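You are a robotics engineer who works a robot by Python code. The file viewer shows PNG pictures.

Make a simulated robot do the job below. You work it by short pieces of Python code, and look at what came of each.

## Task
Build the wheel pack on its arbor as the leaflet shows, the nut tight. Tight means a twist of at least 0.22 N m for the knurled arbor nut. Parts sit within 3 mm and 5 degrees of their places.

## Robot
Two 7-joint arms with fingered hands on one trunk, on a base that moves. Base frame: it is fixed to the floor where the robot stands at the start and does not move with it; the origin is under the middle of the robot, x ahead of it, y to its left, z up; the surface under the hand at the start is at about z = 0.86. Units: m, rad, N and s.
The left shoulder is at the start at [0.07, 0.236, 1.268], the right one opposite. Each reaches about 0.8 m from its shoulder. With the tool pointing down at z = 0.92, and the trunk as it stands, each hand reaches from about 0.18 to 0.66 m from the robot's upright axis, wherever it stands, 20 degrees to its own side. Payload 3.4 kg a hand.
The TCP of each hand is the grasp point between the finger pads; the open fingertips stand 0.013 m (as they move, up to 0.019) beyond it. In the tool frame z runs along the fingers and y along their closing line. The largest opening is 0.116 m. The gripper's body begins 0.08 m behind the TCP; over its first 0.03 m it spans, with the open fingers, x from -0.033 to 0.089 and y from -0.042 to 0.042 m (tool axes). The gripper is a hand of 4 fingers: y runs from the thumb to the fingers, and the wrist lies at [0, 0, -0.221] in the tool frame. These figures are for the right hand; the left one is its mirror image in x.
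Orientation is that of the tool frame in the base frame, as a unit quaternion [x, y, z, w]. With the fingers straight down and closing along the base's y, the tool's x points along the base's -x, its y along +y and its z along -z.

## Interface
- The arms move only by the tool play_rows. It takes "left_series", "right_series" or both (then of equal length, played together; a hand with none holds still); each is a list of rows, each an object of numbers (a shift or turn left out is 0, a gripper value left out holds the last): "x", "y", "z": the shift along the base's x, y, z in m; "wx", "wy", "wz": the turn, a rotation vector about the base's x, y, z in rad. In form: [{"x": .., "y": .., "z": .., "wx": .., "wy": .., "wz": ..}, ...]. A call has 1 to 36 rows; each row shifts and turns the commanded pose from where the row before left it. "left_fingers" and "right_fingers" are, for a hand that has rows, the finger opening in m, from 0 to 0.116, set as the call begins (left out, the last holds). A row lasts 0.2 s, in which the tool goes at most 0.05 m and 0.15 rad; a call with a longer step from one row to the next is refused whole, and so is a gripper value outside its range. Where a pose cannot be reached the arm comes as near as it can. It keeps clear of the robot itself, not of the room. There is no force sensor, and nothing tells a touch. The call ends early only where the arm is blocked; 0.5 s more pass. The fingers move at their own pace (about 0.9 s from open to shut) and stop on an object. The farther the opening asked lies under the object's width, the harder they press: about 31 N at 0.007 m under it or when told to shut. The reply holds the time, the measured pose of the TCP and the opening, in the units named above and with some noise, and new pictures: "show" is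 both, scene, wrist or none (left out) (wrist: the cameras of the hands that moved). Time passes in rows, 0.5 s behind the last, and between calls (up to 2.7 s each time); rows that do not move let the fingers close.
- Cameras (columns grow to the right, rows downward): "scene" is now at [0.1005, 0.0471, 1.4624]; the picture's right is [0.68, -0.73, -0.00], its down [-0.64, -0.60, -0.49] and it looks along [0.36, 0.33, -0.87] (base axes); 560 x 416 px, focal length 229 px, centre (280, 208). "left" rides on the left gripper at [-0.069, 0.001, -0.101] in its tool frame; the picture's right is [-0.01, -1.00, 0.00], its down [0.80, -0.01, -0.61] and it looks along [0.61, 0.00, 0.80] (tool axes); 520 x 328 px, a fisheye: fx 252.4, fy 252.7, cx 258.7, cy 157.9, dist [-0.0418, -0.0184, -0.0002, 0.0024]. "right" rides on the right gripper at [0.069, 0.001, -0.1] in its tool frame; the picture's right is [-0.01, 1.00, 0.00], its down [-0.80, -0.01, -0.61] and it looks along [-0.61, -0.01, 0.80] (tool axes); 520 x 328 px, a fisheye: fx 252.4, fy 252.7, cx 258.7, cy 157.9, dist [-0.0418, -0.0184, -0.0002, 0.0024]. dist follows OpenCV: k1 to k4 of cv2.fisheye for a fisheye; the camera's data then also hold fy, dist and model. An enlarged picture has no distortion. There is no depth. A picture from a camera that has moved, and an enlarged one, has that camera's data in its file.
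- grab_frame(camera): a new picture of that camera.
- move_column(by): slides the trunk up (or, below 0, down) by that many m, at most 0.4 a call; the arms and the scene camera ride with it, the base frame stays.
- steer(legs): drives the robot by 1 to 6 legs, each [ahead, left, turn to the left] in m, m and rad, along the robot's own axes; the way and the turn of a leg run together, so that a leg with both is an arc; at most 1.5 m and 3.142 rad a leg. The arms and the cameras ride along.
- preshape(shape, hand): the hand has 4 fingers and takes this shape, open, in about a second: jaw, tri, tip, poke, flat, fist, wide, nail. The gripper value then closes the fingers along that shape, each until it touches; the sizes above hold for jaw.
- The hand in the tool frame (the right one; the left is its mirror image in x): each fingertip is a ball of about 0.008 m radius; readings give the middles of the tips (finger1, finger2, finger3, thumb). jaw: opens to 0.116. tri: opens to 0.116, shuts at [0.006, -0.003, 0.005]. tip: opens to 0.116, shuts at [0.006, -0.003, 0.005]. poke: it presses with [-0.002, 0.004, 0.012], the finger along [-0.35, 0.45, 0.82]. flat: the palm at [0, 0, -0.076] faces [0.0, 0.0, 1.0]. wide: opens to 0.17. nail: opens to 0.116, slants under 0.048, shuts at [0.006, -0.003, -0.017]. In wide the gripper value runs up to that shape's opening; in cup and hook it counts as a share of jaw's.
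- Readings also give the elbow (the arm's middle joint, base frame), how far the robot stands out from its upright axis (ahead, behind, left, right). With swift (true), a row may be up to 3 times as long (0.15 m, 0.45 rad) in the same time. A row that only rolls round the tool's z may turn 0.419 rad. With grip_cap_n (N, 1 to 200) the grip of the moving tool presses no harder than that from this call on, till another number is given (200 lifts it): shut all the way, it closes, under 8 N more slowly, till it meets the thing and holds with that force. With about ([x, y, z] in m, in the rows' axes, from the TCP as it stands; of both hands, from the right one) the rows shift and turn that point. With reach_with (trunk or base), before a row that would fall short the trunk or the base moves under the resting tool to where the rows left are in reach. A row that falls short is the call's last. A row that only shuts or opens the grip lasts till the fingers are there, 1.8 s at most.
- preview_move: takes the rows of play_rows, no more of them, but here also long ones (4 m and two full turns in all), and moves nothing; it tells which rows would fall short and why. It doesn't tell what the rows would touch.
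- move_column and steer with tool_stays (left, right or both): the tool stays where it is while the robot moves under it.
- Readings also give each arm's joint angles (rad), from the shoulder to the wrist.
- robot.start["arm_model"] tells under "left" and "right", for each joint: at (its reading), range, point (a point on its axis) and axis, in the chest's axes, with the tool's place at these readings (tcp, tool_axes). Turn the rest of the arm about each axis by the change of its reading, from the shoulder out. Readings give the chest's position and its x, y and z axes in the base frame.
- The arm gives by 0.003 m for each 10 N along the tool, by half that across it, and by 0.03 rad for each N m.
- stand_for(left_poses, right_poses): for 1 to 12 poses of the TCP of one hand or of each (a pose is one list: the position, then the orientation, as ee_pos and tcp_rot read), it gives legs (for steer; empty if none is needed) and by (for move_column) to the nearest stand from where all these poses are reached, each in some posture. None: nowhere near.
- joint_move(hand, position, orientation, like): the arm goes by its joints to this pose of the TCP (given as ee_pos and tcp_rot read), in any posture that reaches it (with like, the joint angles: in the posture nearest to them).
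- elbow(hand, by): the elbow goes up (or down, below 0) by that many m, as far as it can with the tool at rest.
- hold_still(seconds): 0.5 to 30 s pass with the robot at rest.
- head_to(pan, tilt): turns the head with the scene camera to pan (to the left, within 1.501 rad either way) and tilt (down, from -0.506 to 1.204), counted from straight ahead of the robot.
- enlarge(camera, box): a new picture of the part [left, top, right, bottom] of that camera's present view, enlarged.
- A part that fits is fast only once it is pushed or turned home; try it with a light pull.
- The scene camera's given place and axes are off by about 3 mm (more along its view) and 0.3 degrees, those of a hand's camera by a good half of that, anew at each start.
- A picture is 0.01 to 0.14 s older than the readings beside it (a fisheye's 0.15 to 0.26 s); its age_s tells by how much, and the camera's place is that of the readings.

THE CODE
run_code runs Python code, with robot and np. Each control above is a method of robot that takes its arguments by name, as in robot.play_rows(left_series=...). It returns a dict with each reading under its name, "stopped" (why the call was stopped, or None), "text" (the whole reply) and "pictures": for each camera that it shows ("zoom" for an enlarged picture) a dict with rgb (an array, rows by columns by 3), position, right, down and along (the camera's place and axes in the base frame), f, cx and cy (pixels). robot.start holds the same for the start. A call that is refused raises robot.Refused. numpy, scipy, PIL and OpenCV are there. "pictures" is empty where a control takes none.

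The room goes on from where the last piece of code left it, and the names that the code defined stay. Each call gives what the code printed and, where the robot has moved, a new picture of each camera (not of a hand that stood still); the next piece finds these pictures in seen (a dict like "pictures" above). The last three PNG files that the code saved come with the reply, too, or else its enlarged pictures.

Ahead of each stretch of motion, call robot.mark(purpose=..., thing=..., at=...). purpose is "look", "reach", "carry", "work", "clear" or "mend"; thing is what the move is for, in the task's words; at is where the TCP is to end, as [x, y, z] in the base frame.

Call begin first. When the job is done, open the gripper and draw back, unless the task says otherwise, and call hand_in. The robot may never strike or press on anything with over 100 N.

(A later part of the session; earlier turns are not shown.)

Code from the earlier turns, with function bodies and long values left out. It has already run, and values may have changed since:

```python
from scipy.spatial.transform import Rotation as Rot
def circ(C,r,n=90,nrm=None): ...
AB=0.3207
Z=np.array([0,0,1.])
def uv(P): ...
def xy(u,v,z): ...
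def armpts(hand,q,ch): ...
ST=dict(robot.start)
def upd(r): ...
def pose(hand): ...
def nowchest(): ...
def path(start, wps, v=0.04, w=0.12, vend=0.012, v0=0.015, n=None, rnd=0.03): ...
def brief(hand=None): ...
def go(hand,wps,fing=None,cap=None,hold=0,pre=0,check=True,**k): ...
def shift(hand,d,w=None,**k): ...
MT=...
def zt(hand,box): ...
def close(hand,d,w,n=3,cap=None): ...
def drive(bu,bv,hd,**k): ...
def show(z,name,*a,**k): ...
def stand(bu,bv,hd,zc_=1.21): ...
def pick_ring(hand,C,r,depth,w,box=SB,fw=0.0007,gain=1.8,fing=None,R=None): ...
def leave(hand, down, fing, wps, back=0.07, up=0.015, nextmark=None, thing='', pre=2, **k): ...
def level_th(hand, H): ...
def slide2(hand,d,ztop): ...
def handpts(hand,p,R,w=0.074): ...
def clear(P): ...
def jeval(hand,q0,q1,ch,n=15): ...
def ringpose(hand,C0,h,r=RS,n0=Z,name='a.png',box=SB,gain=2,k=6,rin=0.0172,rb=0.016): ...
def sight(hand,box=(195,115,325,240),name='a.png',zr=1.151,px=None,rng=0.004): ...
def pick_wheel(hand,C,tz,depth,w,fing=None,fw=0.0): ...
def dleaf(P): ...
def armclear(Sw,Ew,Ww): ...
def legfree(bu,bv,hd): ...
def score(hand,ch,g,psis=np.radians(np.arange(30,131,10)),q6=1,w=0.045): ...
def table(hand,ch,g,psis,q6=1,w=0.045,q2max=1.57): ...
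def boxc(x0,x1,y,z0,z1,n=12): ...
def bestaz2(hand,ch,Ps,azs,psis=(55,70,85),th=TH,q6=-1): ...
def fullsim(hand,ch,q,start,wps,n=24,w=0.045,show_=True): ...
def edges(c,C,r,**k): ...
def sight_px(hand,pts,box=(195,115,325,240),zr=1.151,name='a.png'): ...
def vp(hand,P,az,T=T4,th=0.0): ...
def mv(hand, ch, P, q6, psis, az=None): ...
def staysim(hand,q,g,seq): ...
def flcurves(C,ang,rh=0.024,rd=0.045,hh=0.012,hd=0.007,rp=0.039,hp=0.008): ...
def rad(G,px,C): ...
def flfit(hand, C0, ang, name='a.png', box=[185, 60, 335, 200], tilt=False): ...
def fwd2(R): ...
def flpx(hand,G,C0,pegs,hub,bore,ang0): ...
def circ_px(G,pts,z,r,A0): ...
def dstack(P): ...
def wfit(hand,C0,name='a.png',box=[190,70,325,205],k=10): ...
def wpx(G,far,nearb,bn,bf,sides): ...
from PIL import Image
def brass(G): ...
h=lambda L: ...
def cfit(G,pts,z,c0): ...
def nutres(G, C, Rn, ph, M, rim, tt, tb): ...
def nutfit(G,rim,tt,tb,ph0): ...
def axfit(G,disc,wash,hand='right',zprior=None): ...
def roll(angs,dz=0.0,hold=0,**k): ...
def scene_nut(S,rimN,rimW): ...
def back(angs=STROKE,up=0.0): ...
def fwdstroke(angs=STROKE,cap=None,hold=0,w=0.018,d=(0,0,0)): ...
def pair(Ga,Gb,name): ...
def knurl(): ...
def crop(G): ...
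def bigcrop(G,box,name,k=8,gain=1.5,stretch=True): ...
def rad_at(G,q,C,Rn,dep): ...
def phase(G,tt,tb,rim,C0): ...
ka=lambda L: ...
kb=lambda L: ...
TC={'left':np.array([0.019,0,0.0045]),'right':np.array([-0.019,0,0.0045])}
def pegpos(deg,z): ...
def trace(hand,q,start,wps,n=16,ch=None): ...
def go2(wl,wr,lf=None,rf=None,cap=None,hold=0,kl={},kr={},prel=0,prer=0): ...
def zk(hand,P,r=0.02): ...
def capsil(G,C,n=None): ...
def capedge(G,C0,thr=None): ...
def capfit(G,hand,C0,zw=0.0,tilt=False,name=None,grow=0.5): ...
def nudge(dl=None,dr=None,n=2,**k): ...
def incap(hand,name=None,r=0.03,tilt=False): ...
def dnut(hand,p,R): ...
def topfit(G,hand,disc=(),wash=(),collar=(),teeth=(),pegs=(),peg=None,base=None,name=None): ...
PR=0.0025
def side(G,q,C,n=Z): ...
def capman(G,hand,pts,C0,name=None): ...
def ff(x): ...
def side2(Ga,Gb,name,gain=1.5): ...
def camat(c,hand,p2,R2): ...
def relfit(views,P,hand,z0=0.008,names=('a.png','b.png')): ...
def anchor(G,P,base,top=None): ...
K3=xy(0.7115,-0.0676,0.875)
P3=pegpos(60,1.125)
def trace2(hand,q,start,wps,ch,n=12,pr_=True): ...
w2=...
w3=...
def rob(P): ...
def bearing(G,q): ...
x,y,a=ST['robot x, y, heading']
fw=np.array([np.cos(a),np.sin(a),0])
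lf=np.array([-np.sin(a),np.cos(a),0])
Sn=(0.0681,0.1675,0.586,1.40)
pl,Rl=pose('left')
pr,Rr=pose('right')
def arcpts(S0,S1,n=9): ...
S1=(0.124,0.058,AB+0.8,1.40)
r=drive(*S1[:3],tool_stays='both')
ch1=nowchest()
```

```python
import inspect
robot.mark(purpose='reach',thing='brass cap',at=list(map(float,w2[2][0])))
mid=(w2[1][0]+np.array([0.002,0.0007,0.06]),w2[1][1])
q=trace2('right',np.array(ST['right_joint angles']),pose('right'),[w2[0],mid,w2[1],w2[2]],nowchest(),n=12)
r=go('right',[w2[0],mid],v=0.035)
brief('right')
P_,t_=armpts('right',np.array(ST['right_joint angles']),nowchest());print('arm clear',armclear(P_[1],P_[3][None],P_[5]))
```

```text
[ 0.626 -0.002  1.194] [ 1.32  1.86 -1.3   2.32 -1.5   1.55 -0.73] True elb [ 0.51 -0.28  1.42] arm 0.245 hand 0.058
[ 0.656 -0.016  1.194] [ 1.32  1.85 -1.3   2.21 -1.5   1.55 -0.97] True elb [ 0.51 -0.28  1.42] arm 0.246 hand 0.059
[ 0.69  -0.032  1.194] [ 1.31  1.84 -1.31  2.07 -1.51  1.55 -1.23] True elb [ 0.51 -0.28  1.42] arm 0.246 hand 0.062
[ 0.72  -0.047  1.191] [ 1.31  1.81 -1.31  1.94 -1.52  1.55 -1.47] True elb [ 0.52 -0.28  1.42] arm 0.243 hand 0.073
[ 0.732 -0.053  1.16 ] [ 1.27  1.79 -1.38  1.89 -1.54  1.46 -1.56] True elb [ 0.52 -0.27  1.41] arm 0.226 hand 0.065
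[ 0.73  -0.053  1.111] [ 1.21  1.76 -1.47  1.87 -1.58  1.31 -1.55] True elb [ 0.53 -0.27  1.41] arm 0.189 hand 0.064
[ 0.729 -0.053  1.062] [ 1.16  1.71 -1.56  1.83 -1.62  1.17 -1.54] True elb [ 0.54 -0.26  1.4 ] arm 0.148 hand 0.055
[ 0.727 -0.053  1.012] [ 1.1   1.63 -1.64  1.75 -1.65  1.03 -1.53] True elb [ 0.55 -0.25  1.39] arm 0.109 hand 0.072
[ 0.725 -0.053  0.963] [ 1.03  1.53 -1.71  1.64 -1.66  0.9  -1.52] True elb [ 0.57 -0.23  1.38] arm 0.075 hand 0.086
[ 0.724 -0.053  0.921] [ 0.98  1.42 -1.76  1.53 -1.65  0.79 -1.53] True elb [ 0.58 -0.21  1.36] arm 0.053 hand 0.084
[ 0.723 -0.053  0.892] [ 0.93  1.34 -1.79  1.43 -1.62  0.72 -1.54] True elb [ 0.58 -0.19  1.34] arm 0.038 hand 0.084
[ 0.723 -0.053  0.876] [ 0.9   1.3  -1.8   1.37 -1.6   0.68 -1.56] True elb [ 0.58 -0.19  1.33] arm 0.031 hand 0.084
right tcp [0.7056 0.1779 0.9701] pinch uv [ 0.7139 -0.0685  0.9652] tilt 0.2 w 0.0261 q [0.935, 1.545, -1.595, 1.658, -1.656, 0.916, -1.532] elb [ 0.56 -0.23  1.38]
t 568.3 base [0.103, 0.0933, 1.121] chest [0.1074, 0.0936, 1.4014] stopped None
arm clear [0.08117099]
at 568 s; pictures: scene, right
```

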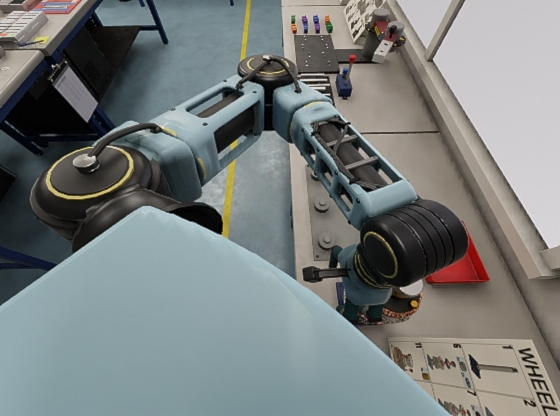

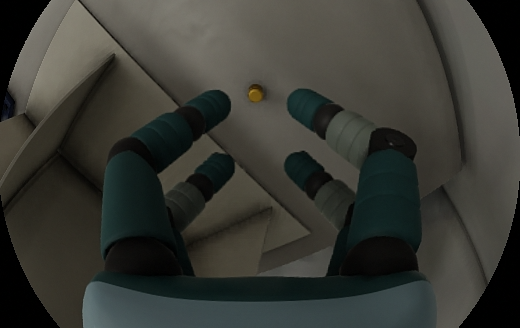

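```python
G=zk('right',K3,0.03); c=capfit(G,'right',K3,zw=3000,name='a.png')
r=robot.grab_frame(camera='left'); im=r['pictures']['left']['rgb']; Image.fromarray(im).resize((1040,656),Image.BICUBIC).save('b.png')
```

```text
right cap top [ 0.7127 -0.0652  0.8738] tool [-16.8  -2.7  96.3] axis [-0.003 -0.002 -1.   ] rms 0.77 376
at 568 s; pictures: a.png, b.png
```

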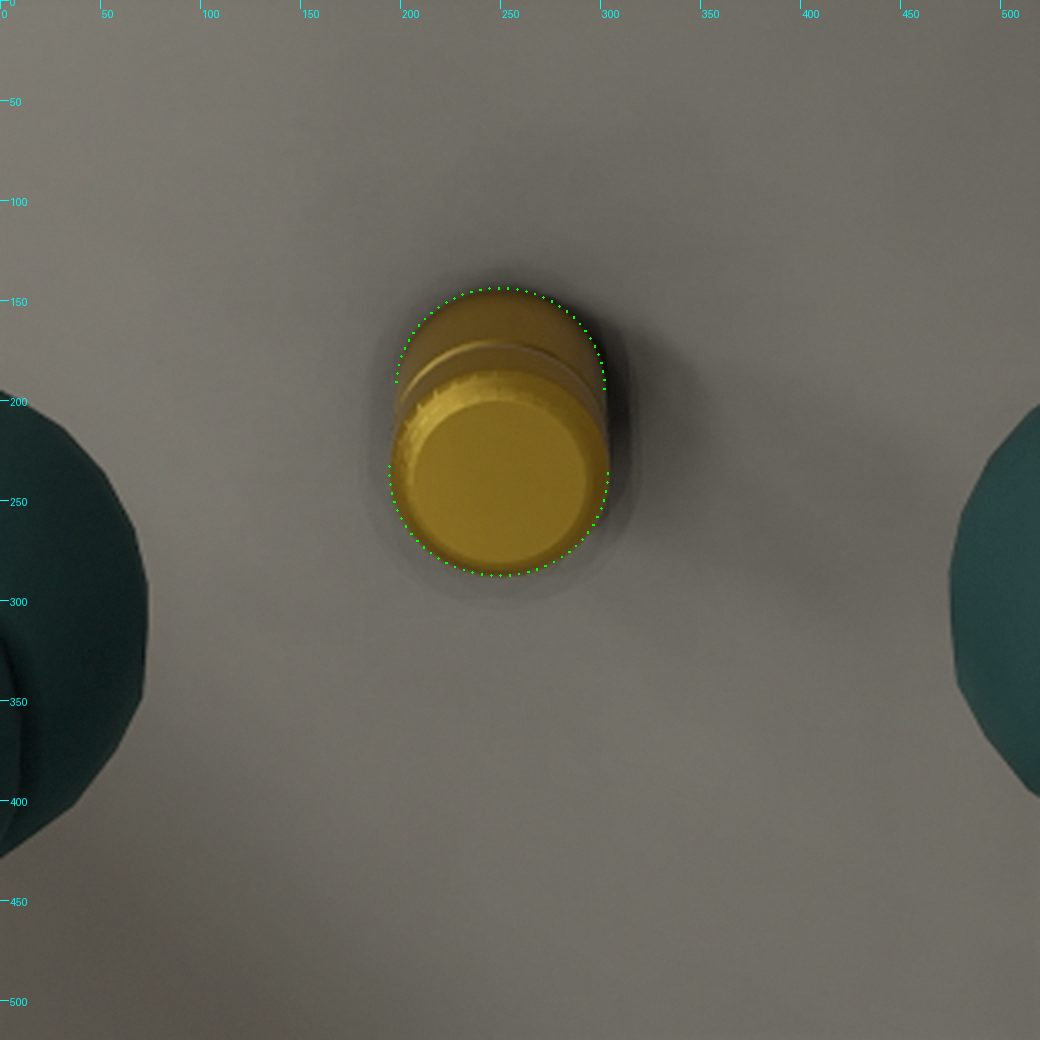

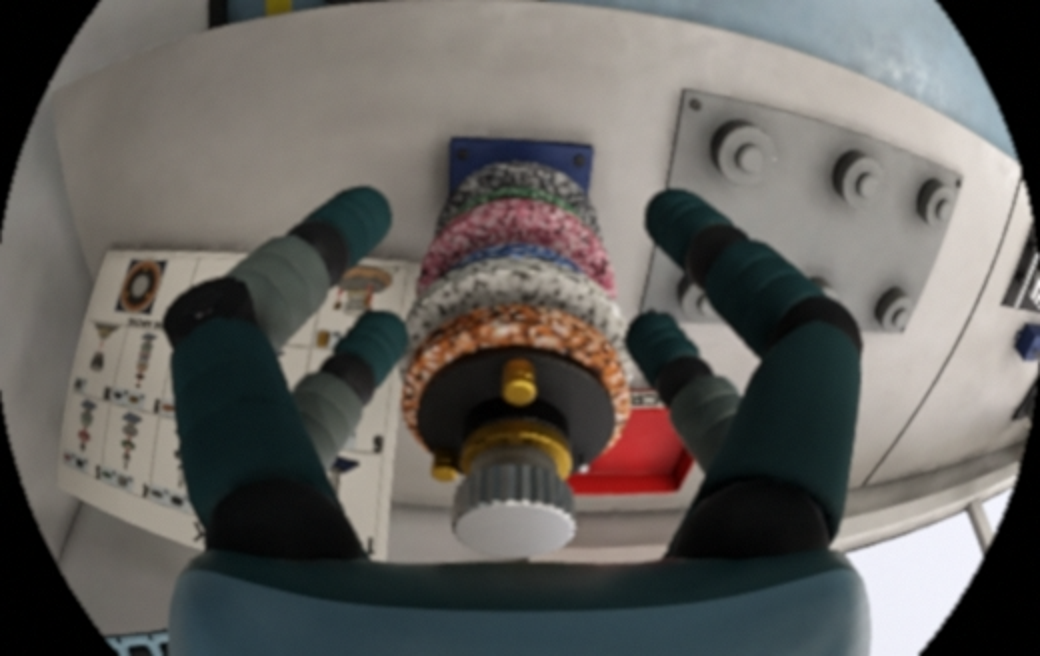

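```python
K3=np.r_[c[:2],0.875]
r=go('right',[vp('right',K3+0.022*Z,0.9,TC['right'])],v=0.025)
brief('right')
P_,t_=armpts('right',np.array(ST['right_joint angles']),nowchest());print('arm clear',armclear(P_[1],P_[3][None],P_[5]))
G=zk('right',K3,0.03); c=capfit(G,'right',K3,name='a.png')
```

```text
right tcp [0.7056 0.1798 0.9028] pinch uv [ 0.7146 -0.0667  0.8978] tilt 0.0 w 0.0261 q [0.932, 1.375, -1.758, 1.468, -1.634, 0.749, -1.541] elb [ 0.58 -0.2   1.35]
t 569.7 base [0.103, 0.0933, 1.121] chest [0.1075, 0.0938, 1.4015] stopped None
arm clear [0.04477455]
right cap top [ 0.714  -0.0665  0.8712] tool [-19.2  -0.5  31.6] axis [ 0.  0. -1.] rms 0.57 386
at 570 s; pictures: scene, right, a.png
```

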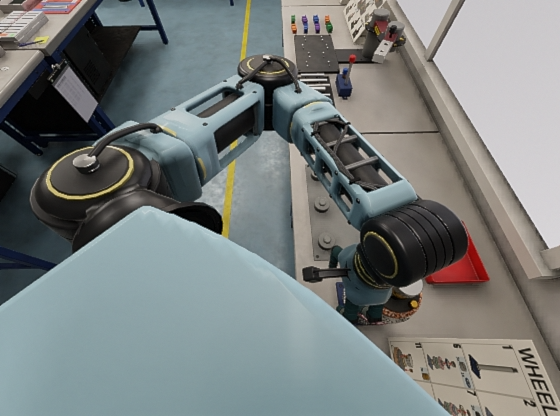

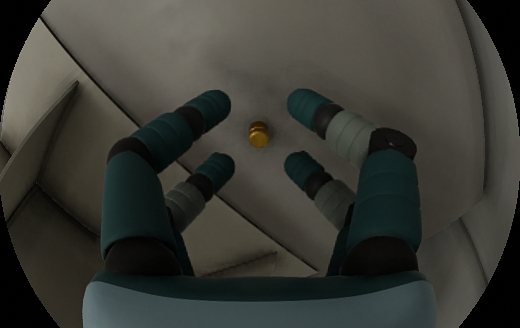

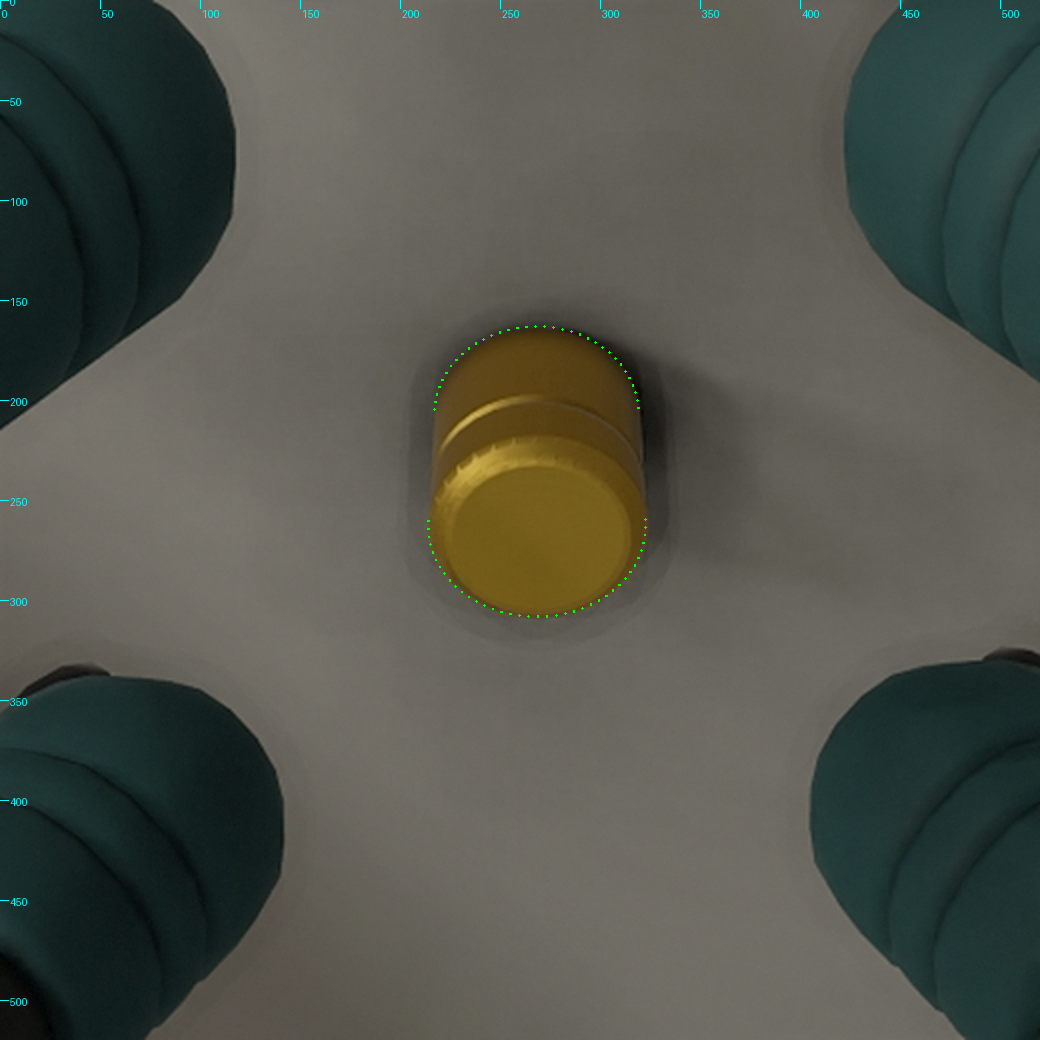

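```python
p,R=pose('right')
for z in (0.875,0.873,0.871):
    capfit(G,'right',np.r_[c[:2],z],zw=1e5)
print(MT)
```

```text
right cap top [ 0.7147 -0.0657  0.8729] tool [-18.1  -0.5  29.9] axis [ 0.  0. -1.] rms 1.00 386
right cap top [ 0.7147 -0.0657  0.8729] tool [-18.1  -0.5  29.9] axis [ 0.  0. -1.] rms 1.00 386
right cap top [ 0.714  -0.0666  0.871 ] tool [-19.3  -0.5  31.8] axis [ 0.  0. -1.] rms 0.58 386
{'left': array([-0.07022795,  0.00022942, -0.10116907]), 'right': array([ 0.069 ,  0.0002, -0.1   ])}
at 570 s; pictures: none, as the robot has not moved
```

```python
p,R=pose('right')
r=shift('right',R@np.array([0.0,-0.0003,0.0280]),v=0.015,vend=0.006)
brief('right')
G,ct=incap('right',name='a.png')
p,R=pose('right');capfit(G,'right',p+R@ct)
```

```text
right tcp [0.7023 0.1829 0.8753] pinch uv [ 0.7124 -0.0628  0.8703] tilt 0.0 w 0.0261 q [0.881, 1.293, -1.768, 1.372, -1.609, 0.689, -1.557] elb [ 0.58 -0.18  1.33]
t 571.0 base [0.103, 0.0933, 1.121] chest [0.1075, 0.0939, 1.4015] stopped None
right cap top [ 0.7136 -0.0645  0.8725] tool [-19.7   2.    2.8] axis [ 0.  0. -1.] rms 0.58 400
right cap top [ 0.7136 -0.0646  0.8725] tool [-19.7   2.    2.8] axis [ 0.  0. -1.] rms 0.58 400
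at 571 s; pictures: scene, right, a.png
```

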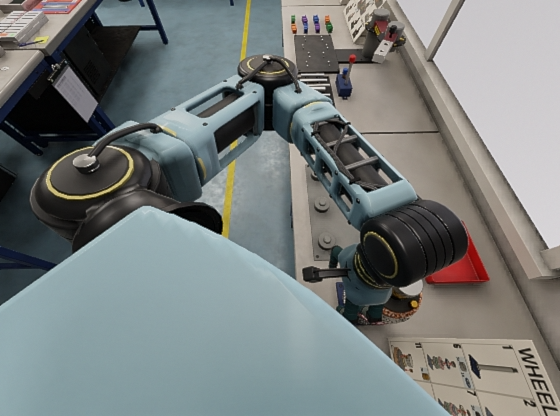

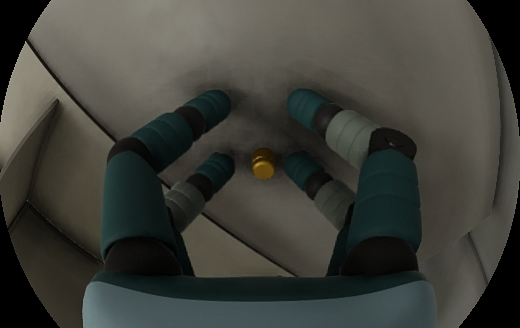

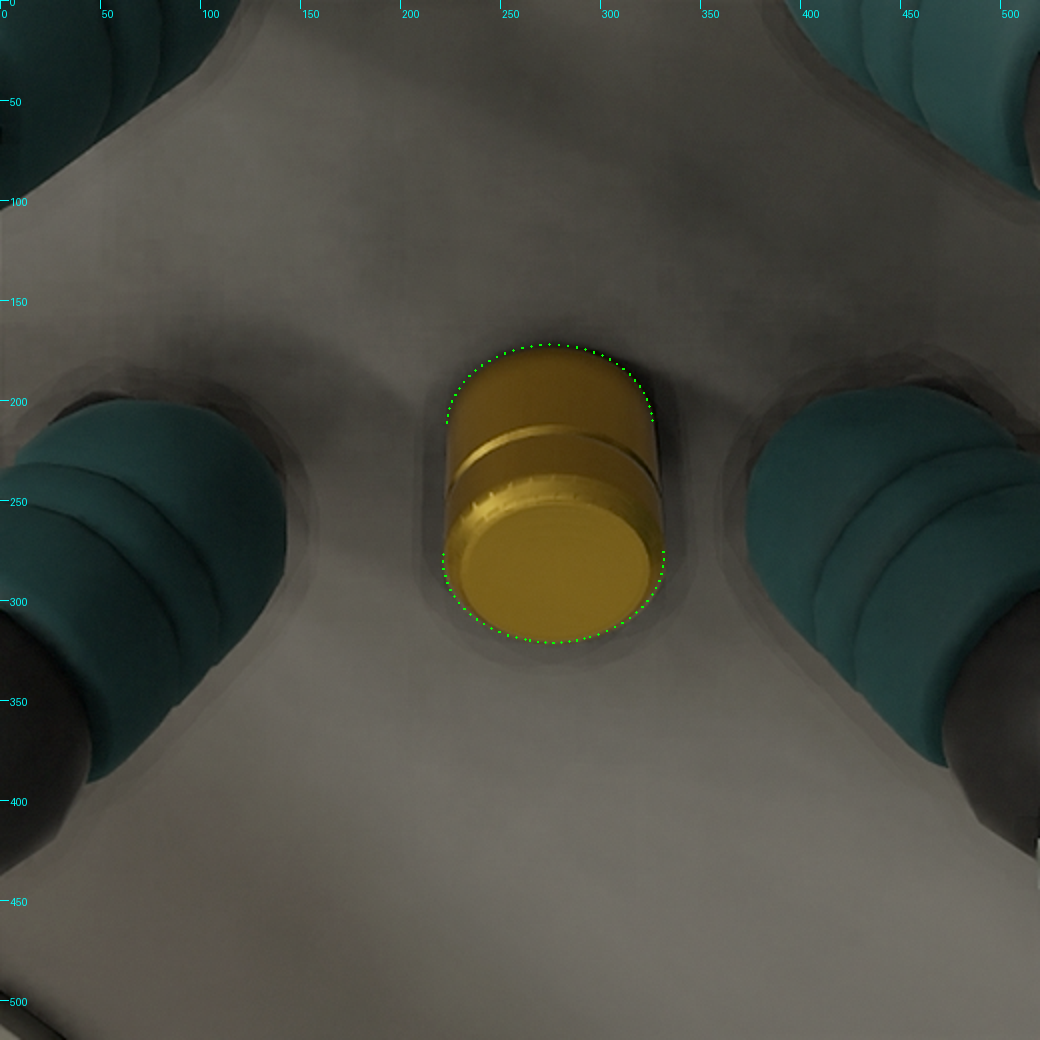

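```python
r=nudge(dr=(-0.5,1.6,2.1))
brief('right')
G,ct=incap('right',name='a.png')
```

```text
right tcp [0.7032 0.1804 0.8735] pinch uv [ 0.7125 -0.0654  0.8685] tilt 0.2 w 0.0261 q [0.876, 1.29, -1.768, 1.361, -1.602, 0.684, -1.566] elb [ 0.58 -0.18  1.33]
t 571.7 base [0.103, 0.0934, 1.121] chest [0.1059, 0.0938, 1.4009] stopped None
right cap top [ 0.7131 -0.0658  0.8736] tool [-18.9   0.8  -0.1] axis [ 0.     0.003 -1.   ] rms 0.55 411
at 572 s; pictures: scene, a.png
```

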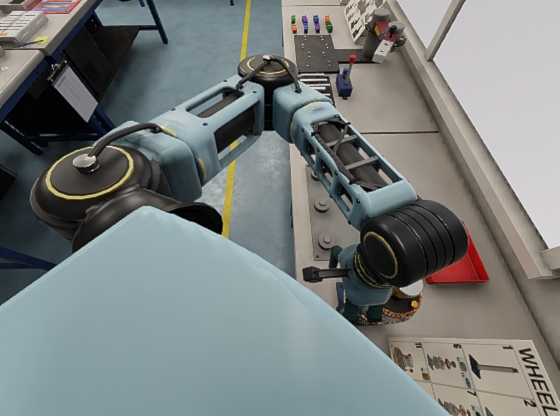

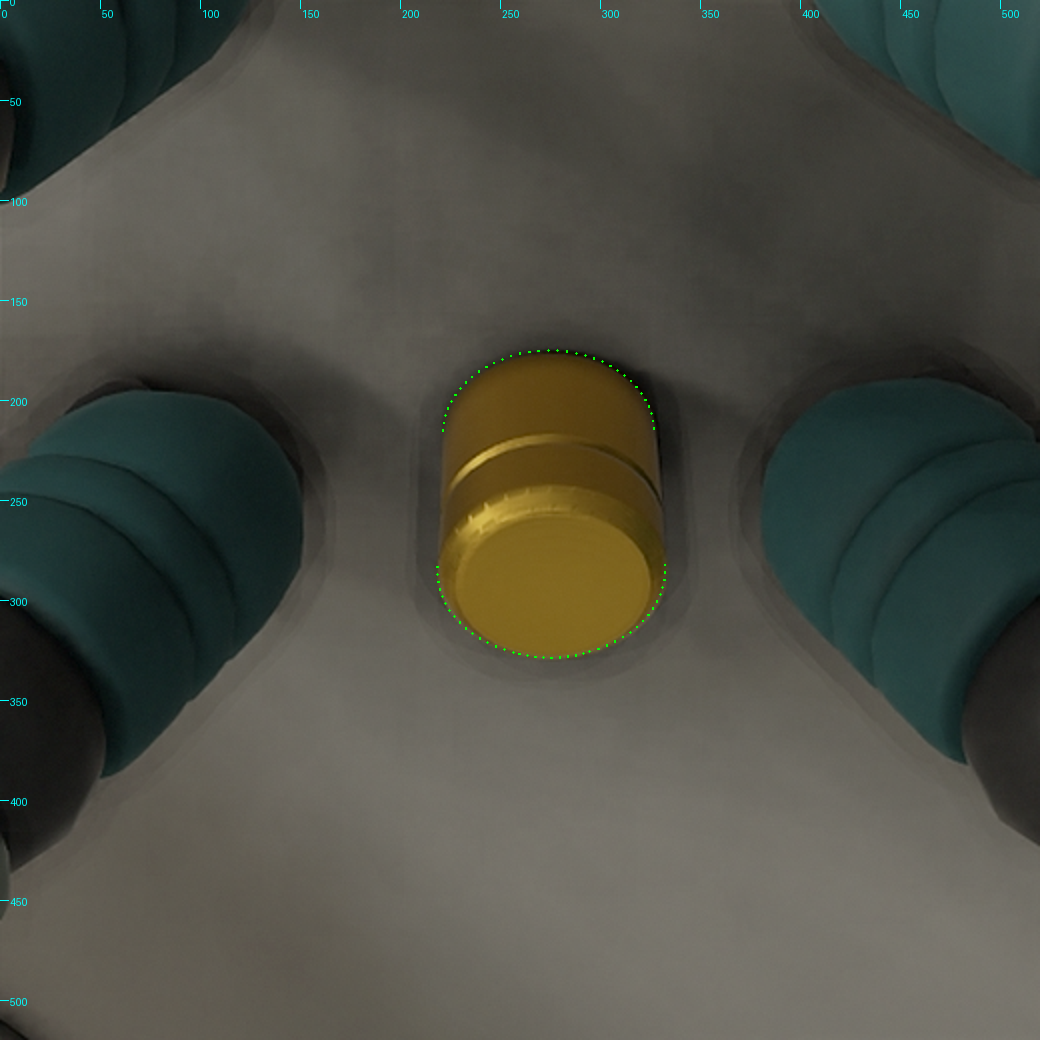

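```python
p,R=pose('right')
r=close('right',R@np.array([0,0.0005,0]),0.002,n=6,cap=7)
brief('right')
G,ct=incap('right',name='a.png')
```

```text
right tcp [0.7056 0.1798 0.873 ] pinch uv [ 0.7146 -0.0668  0.868 ] tilt 0.2 w 0.0034 q [0.874, 1.286, -1.766, 1.349, -1.592, 0.686, -1.58] elb [ 0.58 -0.18  1.33]
t 573.5 base [0.103, 0.0933, 1.121] chest [0.1056, 0.0935, 1.4009] stopped None
right cap top [ 0.7138 -0.0659  0.8738] tool [-18.8  -1.1  -0.8] axis [-0.002  0.003 -1.   ] rms 0.45 214
at 574 s; pictures: scene, right, a.png
```

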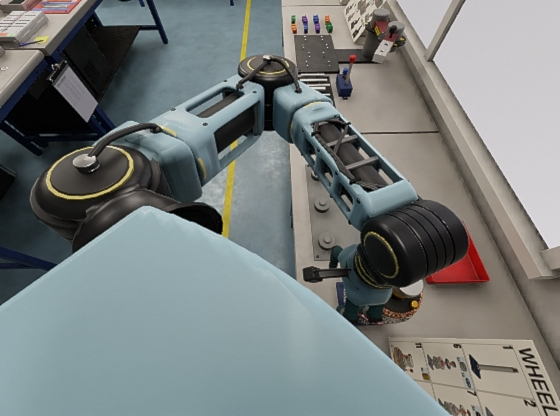

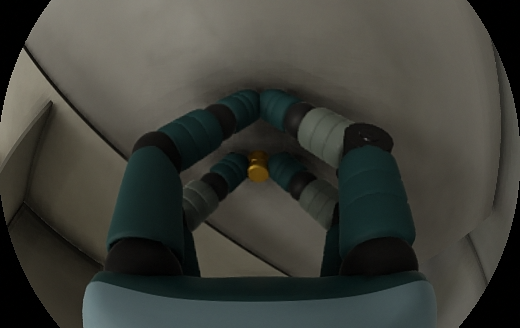

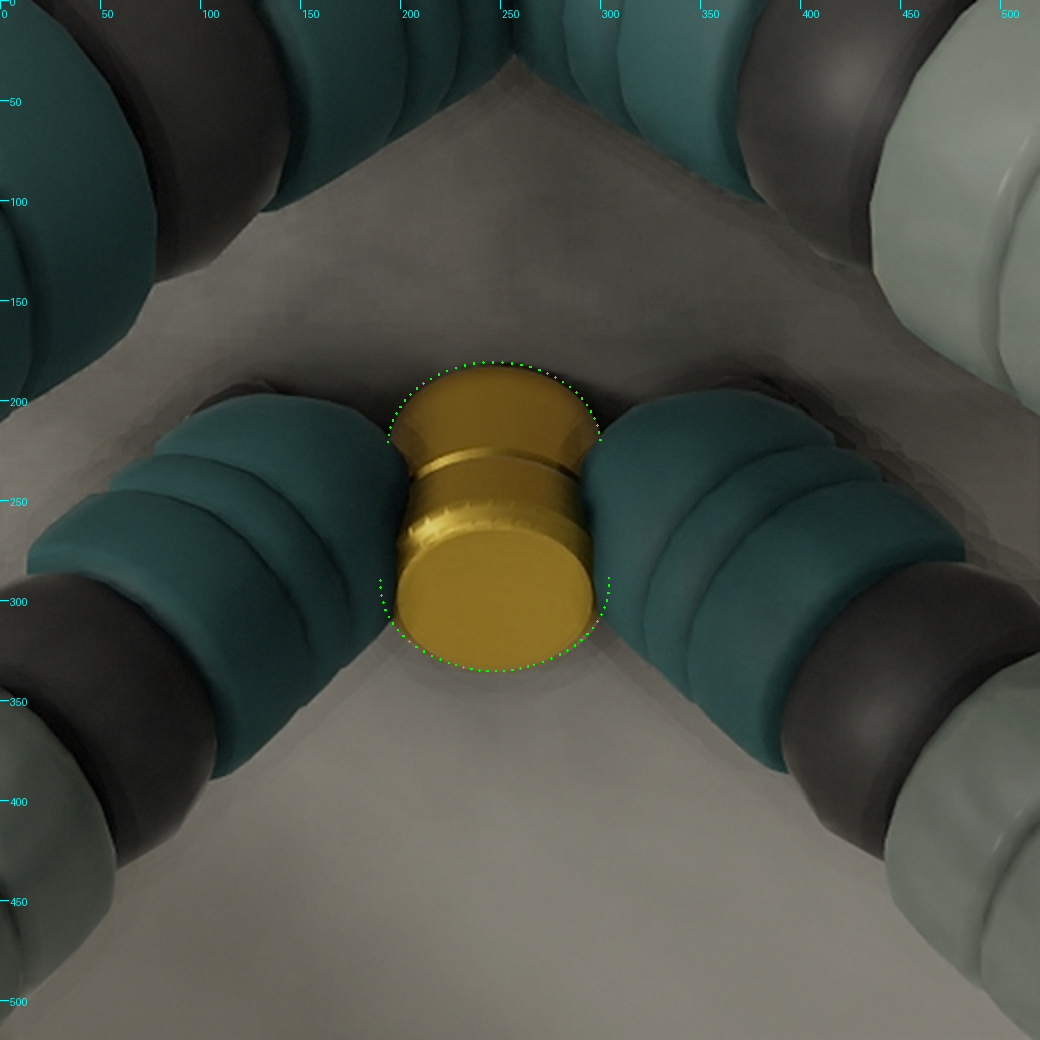

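```python
robot.mark(purpose='carry',thing='brass cap',at=list(map(float,vp('right',P3+0.002*Z,1.05,TC['right'])[0])))
r=upd(robot.play_rows(right_series=[dict(z=0.004),dict(z=0.008),dict(z=0.012)]))
brief('right')
G,ct=incap('right',name='a.png',tilt=True)
print(uv(P3));
q=trace2('right',np.array(ST['right_joint angles']),pose('right'),w3,nowchest(),n=14)
for p_,R_ in path(pose('right'),w3,n=14,rnd=0.04): print('%.3f'%dnut('right',p_,R_) if np.isscalar(dnut('right',p_,R_)) else dnut('right',p_,R_),end=' ')
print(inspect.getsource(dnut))
```

```text
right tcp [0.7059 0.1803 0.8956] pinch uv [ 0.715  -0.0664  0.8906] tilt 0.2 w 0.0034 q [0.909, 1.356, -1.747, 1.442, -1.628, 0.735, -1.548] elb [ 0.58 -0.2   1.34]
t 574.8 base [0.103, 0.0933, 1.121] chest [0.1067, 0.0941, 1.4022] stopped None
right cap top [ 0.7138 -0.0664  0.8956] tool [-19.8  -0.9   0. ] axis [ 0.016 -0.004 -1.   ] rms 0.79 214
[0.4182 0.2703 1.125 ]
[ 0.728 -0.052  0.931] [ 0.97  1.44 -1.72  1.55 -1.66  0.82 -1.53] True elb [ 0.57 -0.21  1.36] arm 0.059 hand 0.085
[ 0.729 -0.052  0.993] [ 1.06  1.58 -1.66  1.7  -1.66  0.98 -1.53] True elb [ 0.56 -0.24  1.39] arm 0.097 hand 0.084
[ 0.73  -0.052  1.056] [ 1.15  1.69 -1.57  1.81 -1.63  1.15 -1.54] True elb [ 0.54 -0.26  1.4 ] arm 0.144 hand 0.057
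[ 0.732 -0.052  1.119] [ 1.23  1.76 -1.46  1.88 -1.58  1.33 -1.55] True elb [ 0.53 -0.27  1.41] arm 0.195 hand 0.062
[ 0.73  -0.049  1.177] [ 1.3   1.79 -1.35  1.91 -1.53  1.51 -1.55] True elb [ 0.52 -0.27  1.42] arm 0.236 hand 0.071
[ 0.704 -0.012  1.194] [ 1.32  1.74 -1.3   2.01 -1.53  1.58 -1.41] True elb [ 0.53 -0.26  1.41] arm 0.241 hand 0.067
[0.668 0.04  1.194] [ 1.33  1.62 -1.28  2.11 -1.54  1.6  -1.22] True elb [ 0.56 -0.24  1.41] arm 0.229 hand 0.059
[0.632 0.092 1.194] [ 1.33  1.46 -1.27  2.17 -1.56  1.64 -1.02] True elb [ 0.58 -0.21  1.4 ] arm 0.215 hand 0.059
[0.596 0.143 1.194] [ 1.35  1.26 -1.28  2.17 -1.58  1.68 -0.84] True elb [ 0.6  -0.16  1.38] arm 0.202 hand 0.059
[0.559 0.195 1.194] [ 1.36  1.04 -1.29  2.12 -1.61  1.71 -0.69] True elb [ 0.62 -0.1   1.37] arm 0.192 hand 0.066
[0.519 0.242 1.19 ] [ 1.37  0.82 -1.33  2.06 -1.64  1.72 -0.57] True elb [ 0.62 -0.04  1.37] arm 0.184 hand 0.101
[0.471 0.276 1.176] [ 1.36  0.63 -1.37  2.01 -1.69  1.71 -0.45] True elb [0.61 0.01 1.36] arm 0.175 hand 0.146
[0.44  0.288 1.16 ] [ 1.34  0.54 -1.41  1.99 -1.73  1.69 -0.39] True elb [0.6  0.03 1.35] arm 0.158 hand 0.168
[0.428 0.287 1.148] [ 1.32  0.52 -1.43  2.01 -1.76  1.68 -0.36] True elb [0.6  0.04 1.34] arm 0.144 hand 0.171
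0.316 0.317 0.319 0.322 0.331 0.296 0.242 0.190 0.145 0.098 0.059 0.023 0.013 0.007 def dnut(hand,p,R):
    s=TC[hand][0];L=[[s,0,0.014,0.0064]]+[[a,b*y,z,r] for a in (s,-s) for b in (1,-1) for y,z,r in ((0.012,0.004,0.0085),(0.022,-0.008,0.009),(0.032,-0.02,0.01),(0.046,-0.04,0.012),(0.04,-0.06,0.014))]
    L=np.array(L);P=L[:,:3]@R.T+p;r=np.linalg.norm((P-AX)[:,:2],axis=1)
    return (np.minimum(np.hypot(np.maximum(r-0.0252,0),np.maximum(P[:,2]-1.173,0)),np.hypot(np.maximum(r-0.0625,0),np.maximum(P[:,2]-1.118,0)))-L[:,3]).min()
at 575 s; pictures: scene, right, a.png
```

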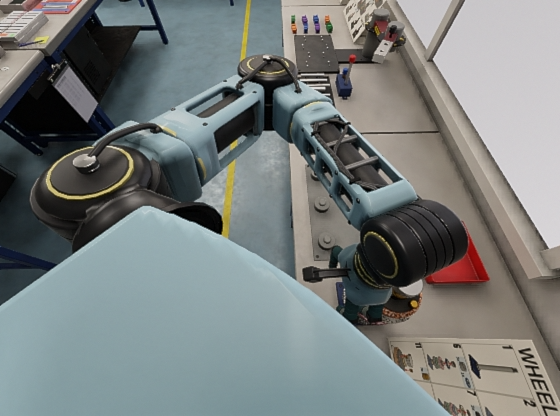

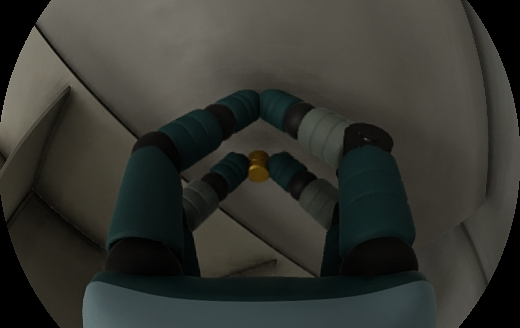

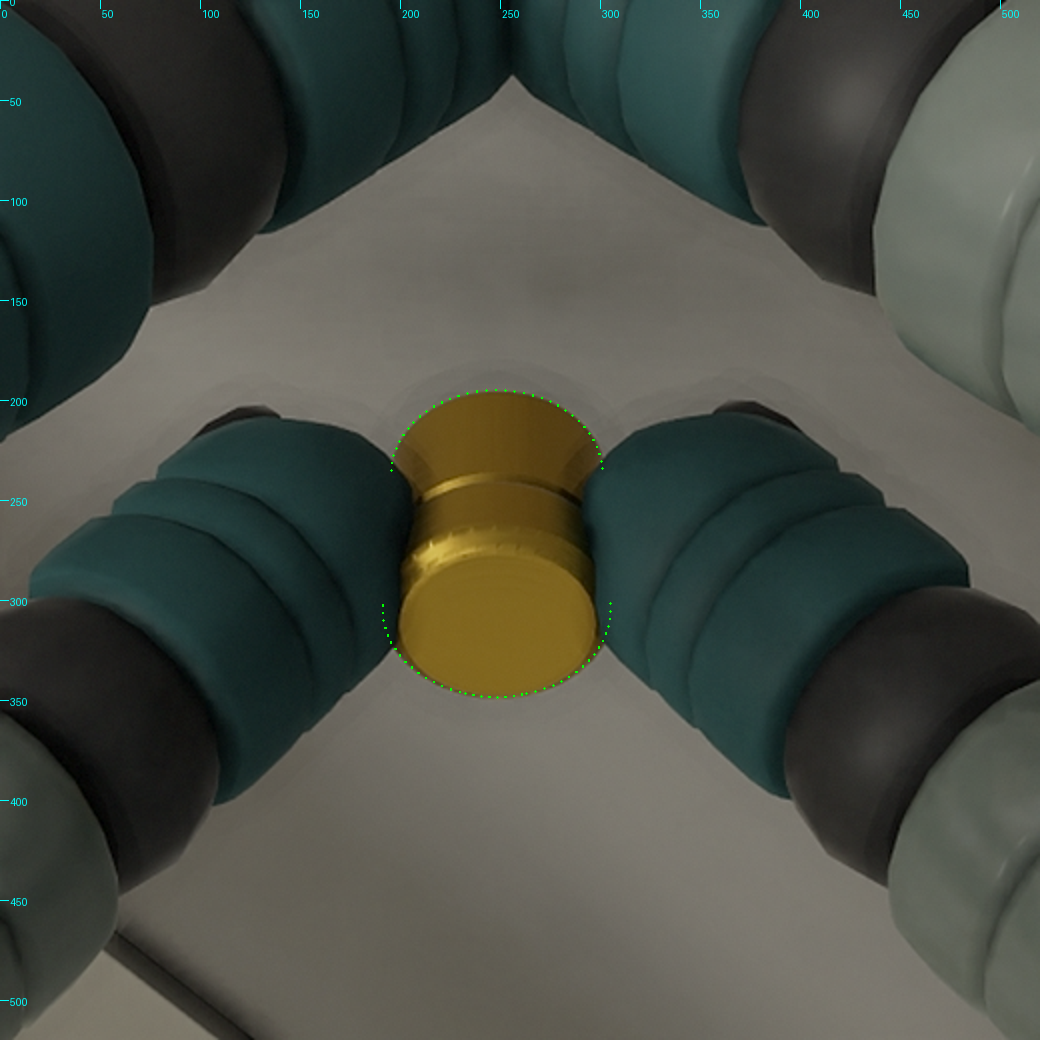

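```python
Gin3=G
r=go('right',w3[:3],v=0.04,rnd=0.04)
brief()
Gr=zt('right',(200,110,320,215)); show(Gr,'a.png',gain=1.7,curves=[circ(P3-0.0072*Z,PR),circ(P3,0.0016)])
Gl=zk('left',P3+0.012*Z,0.035); show(Gl,'b.png',gain=1.7,curves=[circ(P3-0.0072*Z,PR),circ(P3,0.0016)])
```

```text
left tcp [0.1979 0.3097 1.1699] pinch uv [0.3044 0.2323 1.1647] tilt 0.6 w 0.0594 q [1.407, 0.325, -1.511, 2.334, 1.473, -1.681, -0.325] elb [0.15 0.5  1.36]
right tcp [0.3141 0.422  1.1646] pinch uv [0.4215 0.2851 1.1596] tilt 0.1 w 0.0028 q [1.356, 0.501, -1.408, 1.97, -1.728, 1.693, -0.368] elb [0.6  0.05 1.35]
t 580.3 base [0.103, 0.0933, 1.121] chest [0.105, 0.0966, 1.4028] stopped None
at 580 s; pictures: scene, right, a.png, b.png
```

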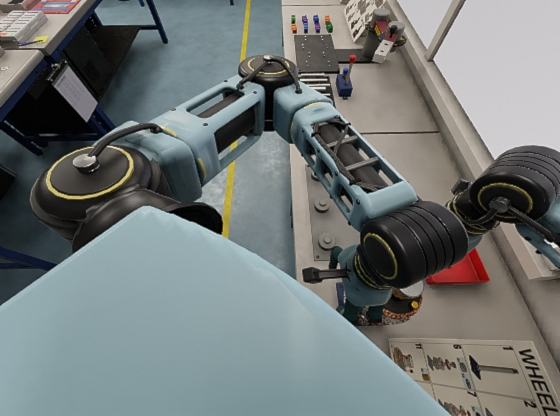

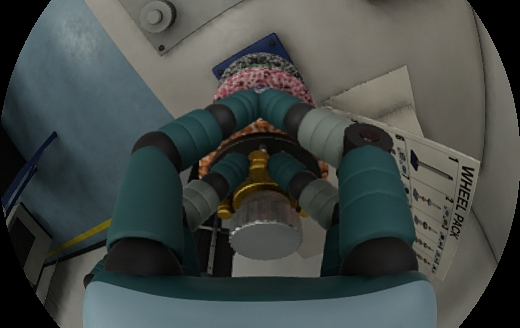

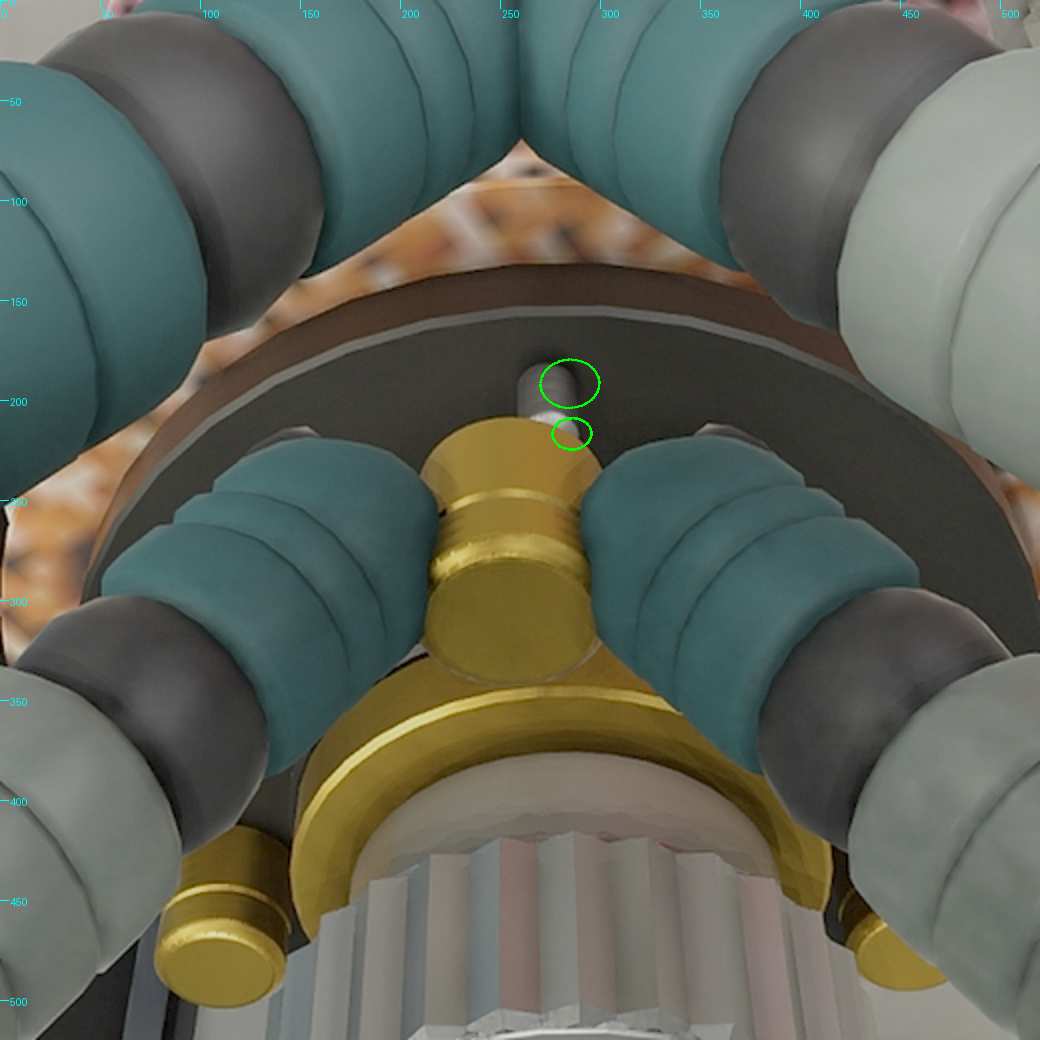

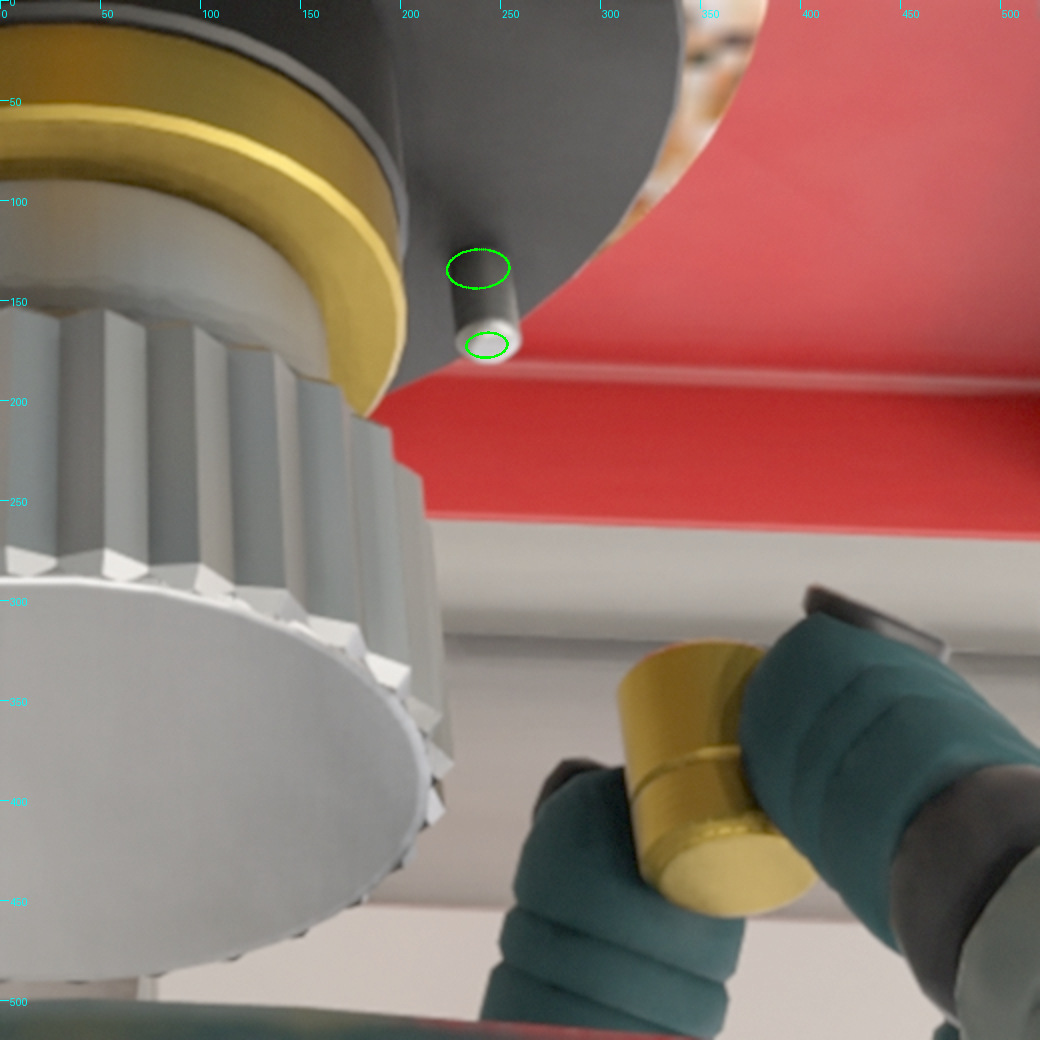

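```python
d=relfit([(Gr,h([(545,362)])[0],None,h([(432,458),(468,428),(510,417),(550,425),(590,452)]),[]),
          (Gl,None,h([(489,344)])[0],h([(624,678),(650,657),(690,643),(720,640),(755,646)]),h([(622,740),(632,820)]))],P3,'right',z0=0.025)
```

```text
cap bottom rel peg top (tool axes) [  8.64   2.05 -19.76] in tool [-24.9   6.8  19.8] res [ 4.03  3.38  2.41  0.97 -1.15  0.71  0.03  0.85  1.89  3.33 -5.16 -5.24]
at 580 s; pictures: a.png, b.png
```

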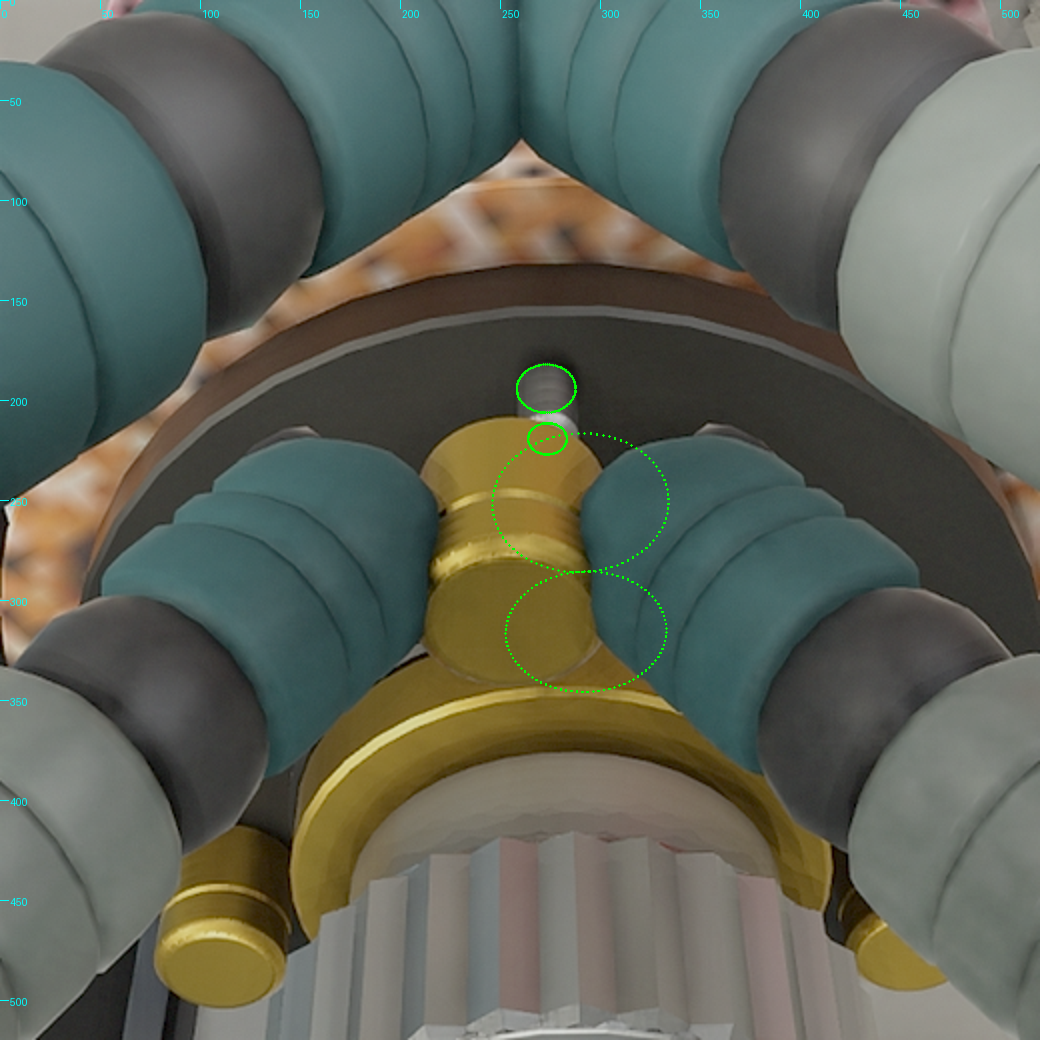

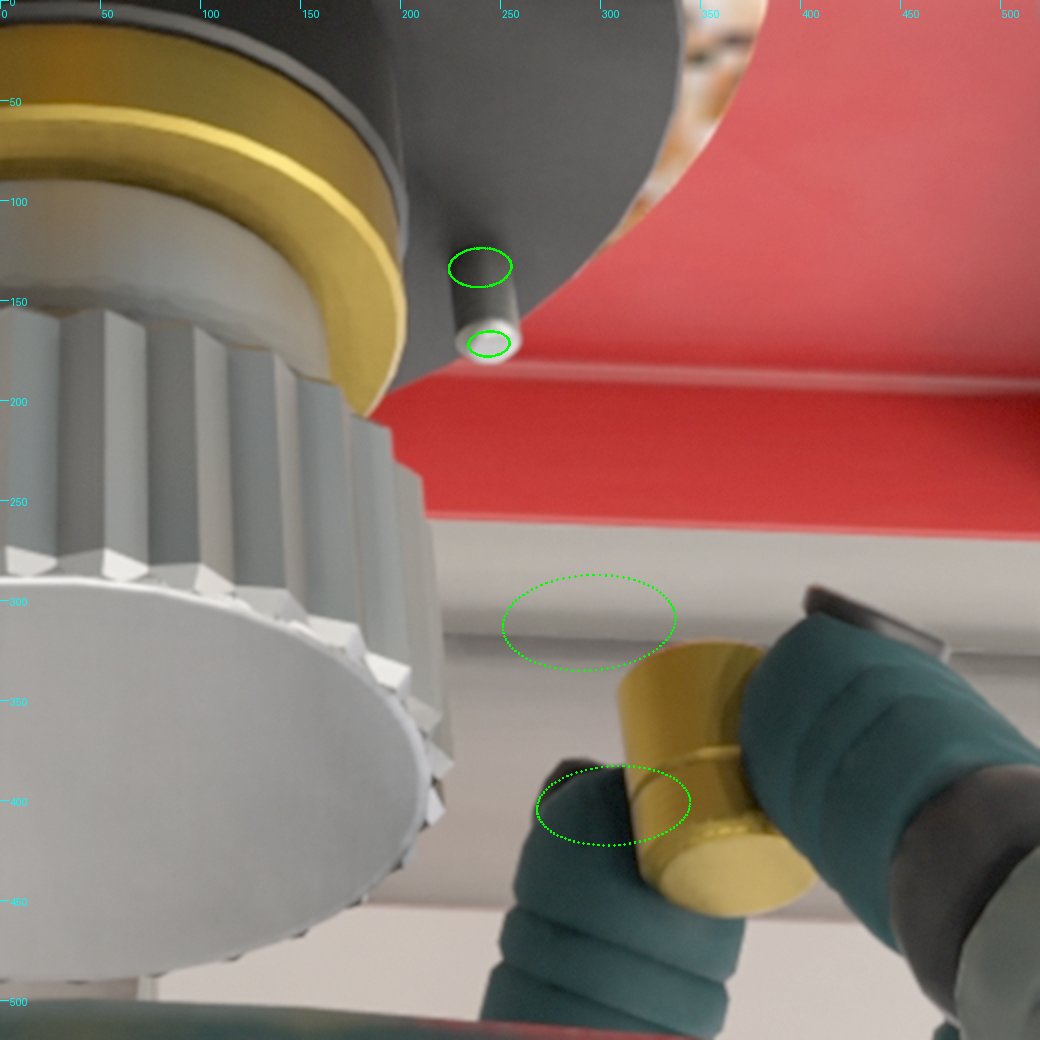

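```python
src=inspect.getsource(relfit).replace("least_squares(ff,P+z0*Z,","least_squares(ff,p+R@np.array([-0.0195,-0.0009,0.014]),").replace('def relfit','def relfit2');exec(src)
d=relfit2([(Gr,h([(545,362)])[0],None,h([(432,458),(468,428),(510,417),(550,425),(590,452)]),[]),
          (Gl,None,h([(489,344)])[0],h([(624,678),(650,657),(690,643),(720,640),(755,646)]),h([(622,740),(632,820)]))],P3,'right')
```

```text
cap bottom rel peg top (tool axes) [ 14.28  -2.99 -25.41] in tool [-19.2   1.7  14.1] res [-0.21 -0.13  0.05 -0.02  0.04 -0.13 -0.11  0.04  0.14  0.12 -0.09 -0.01]
at 580 s; pictures: a.png, b.png
```

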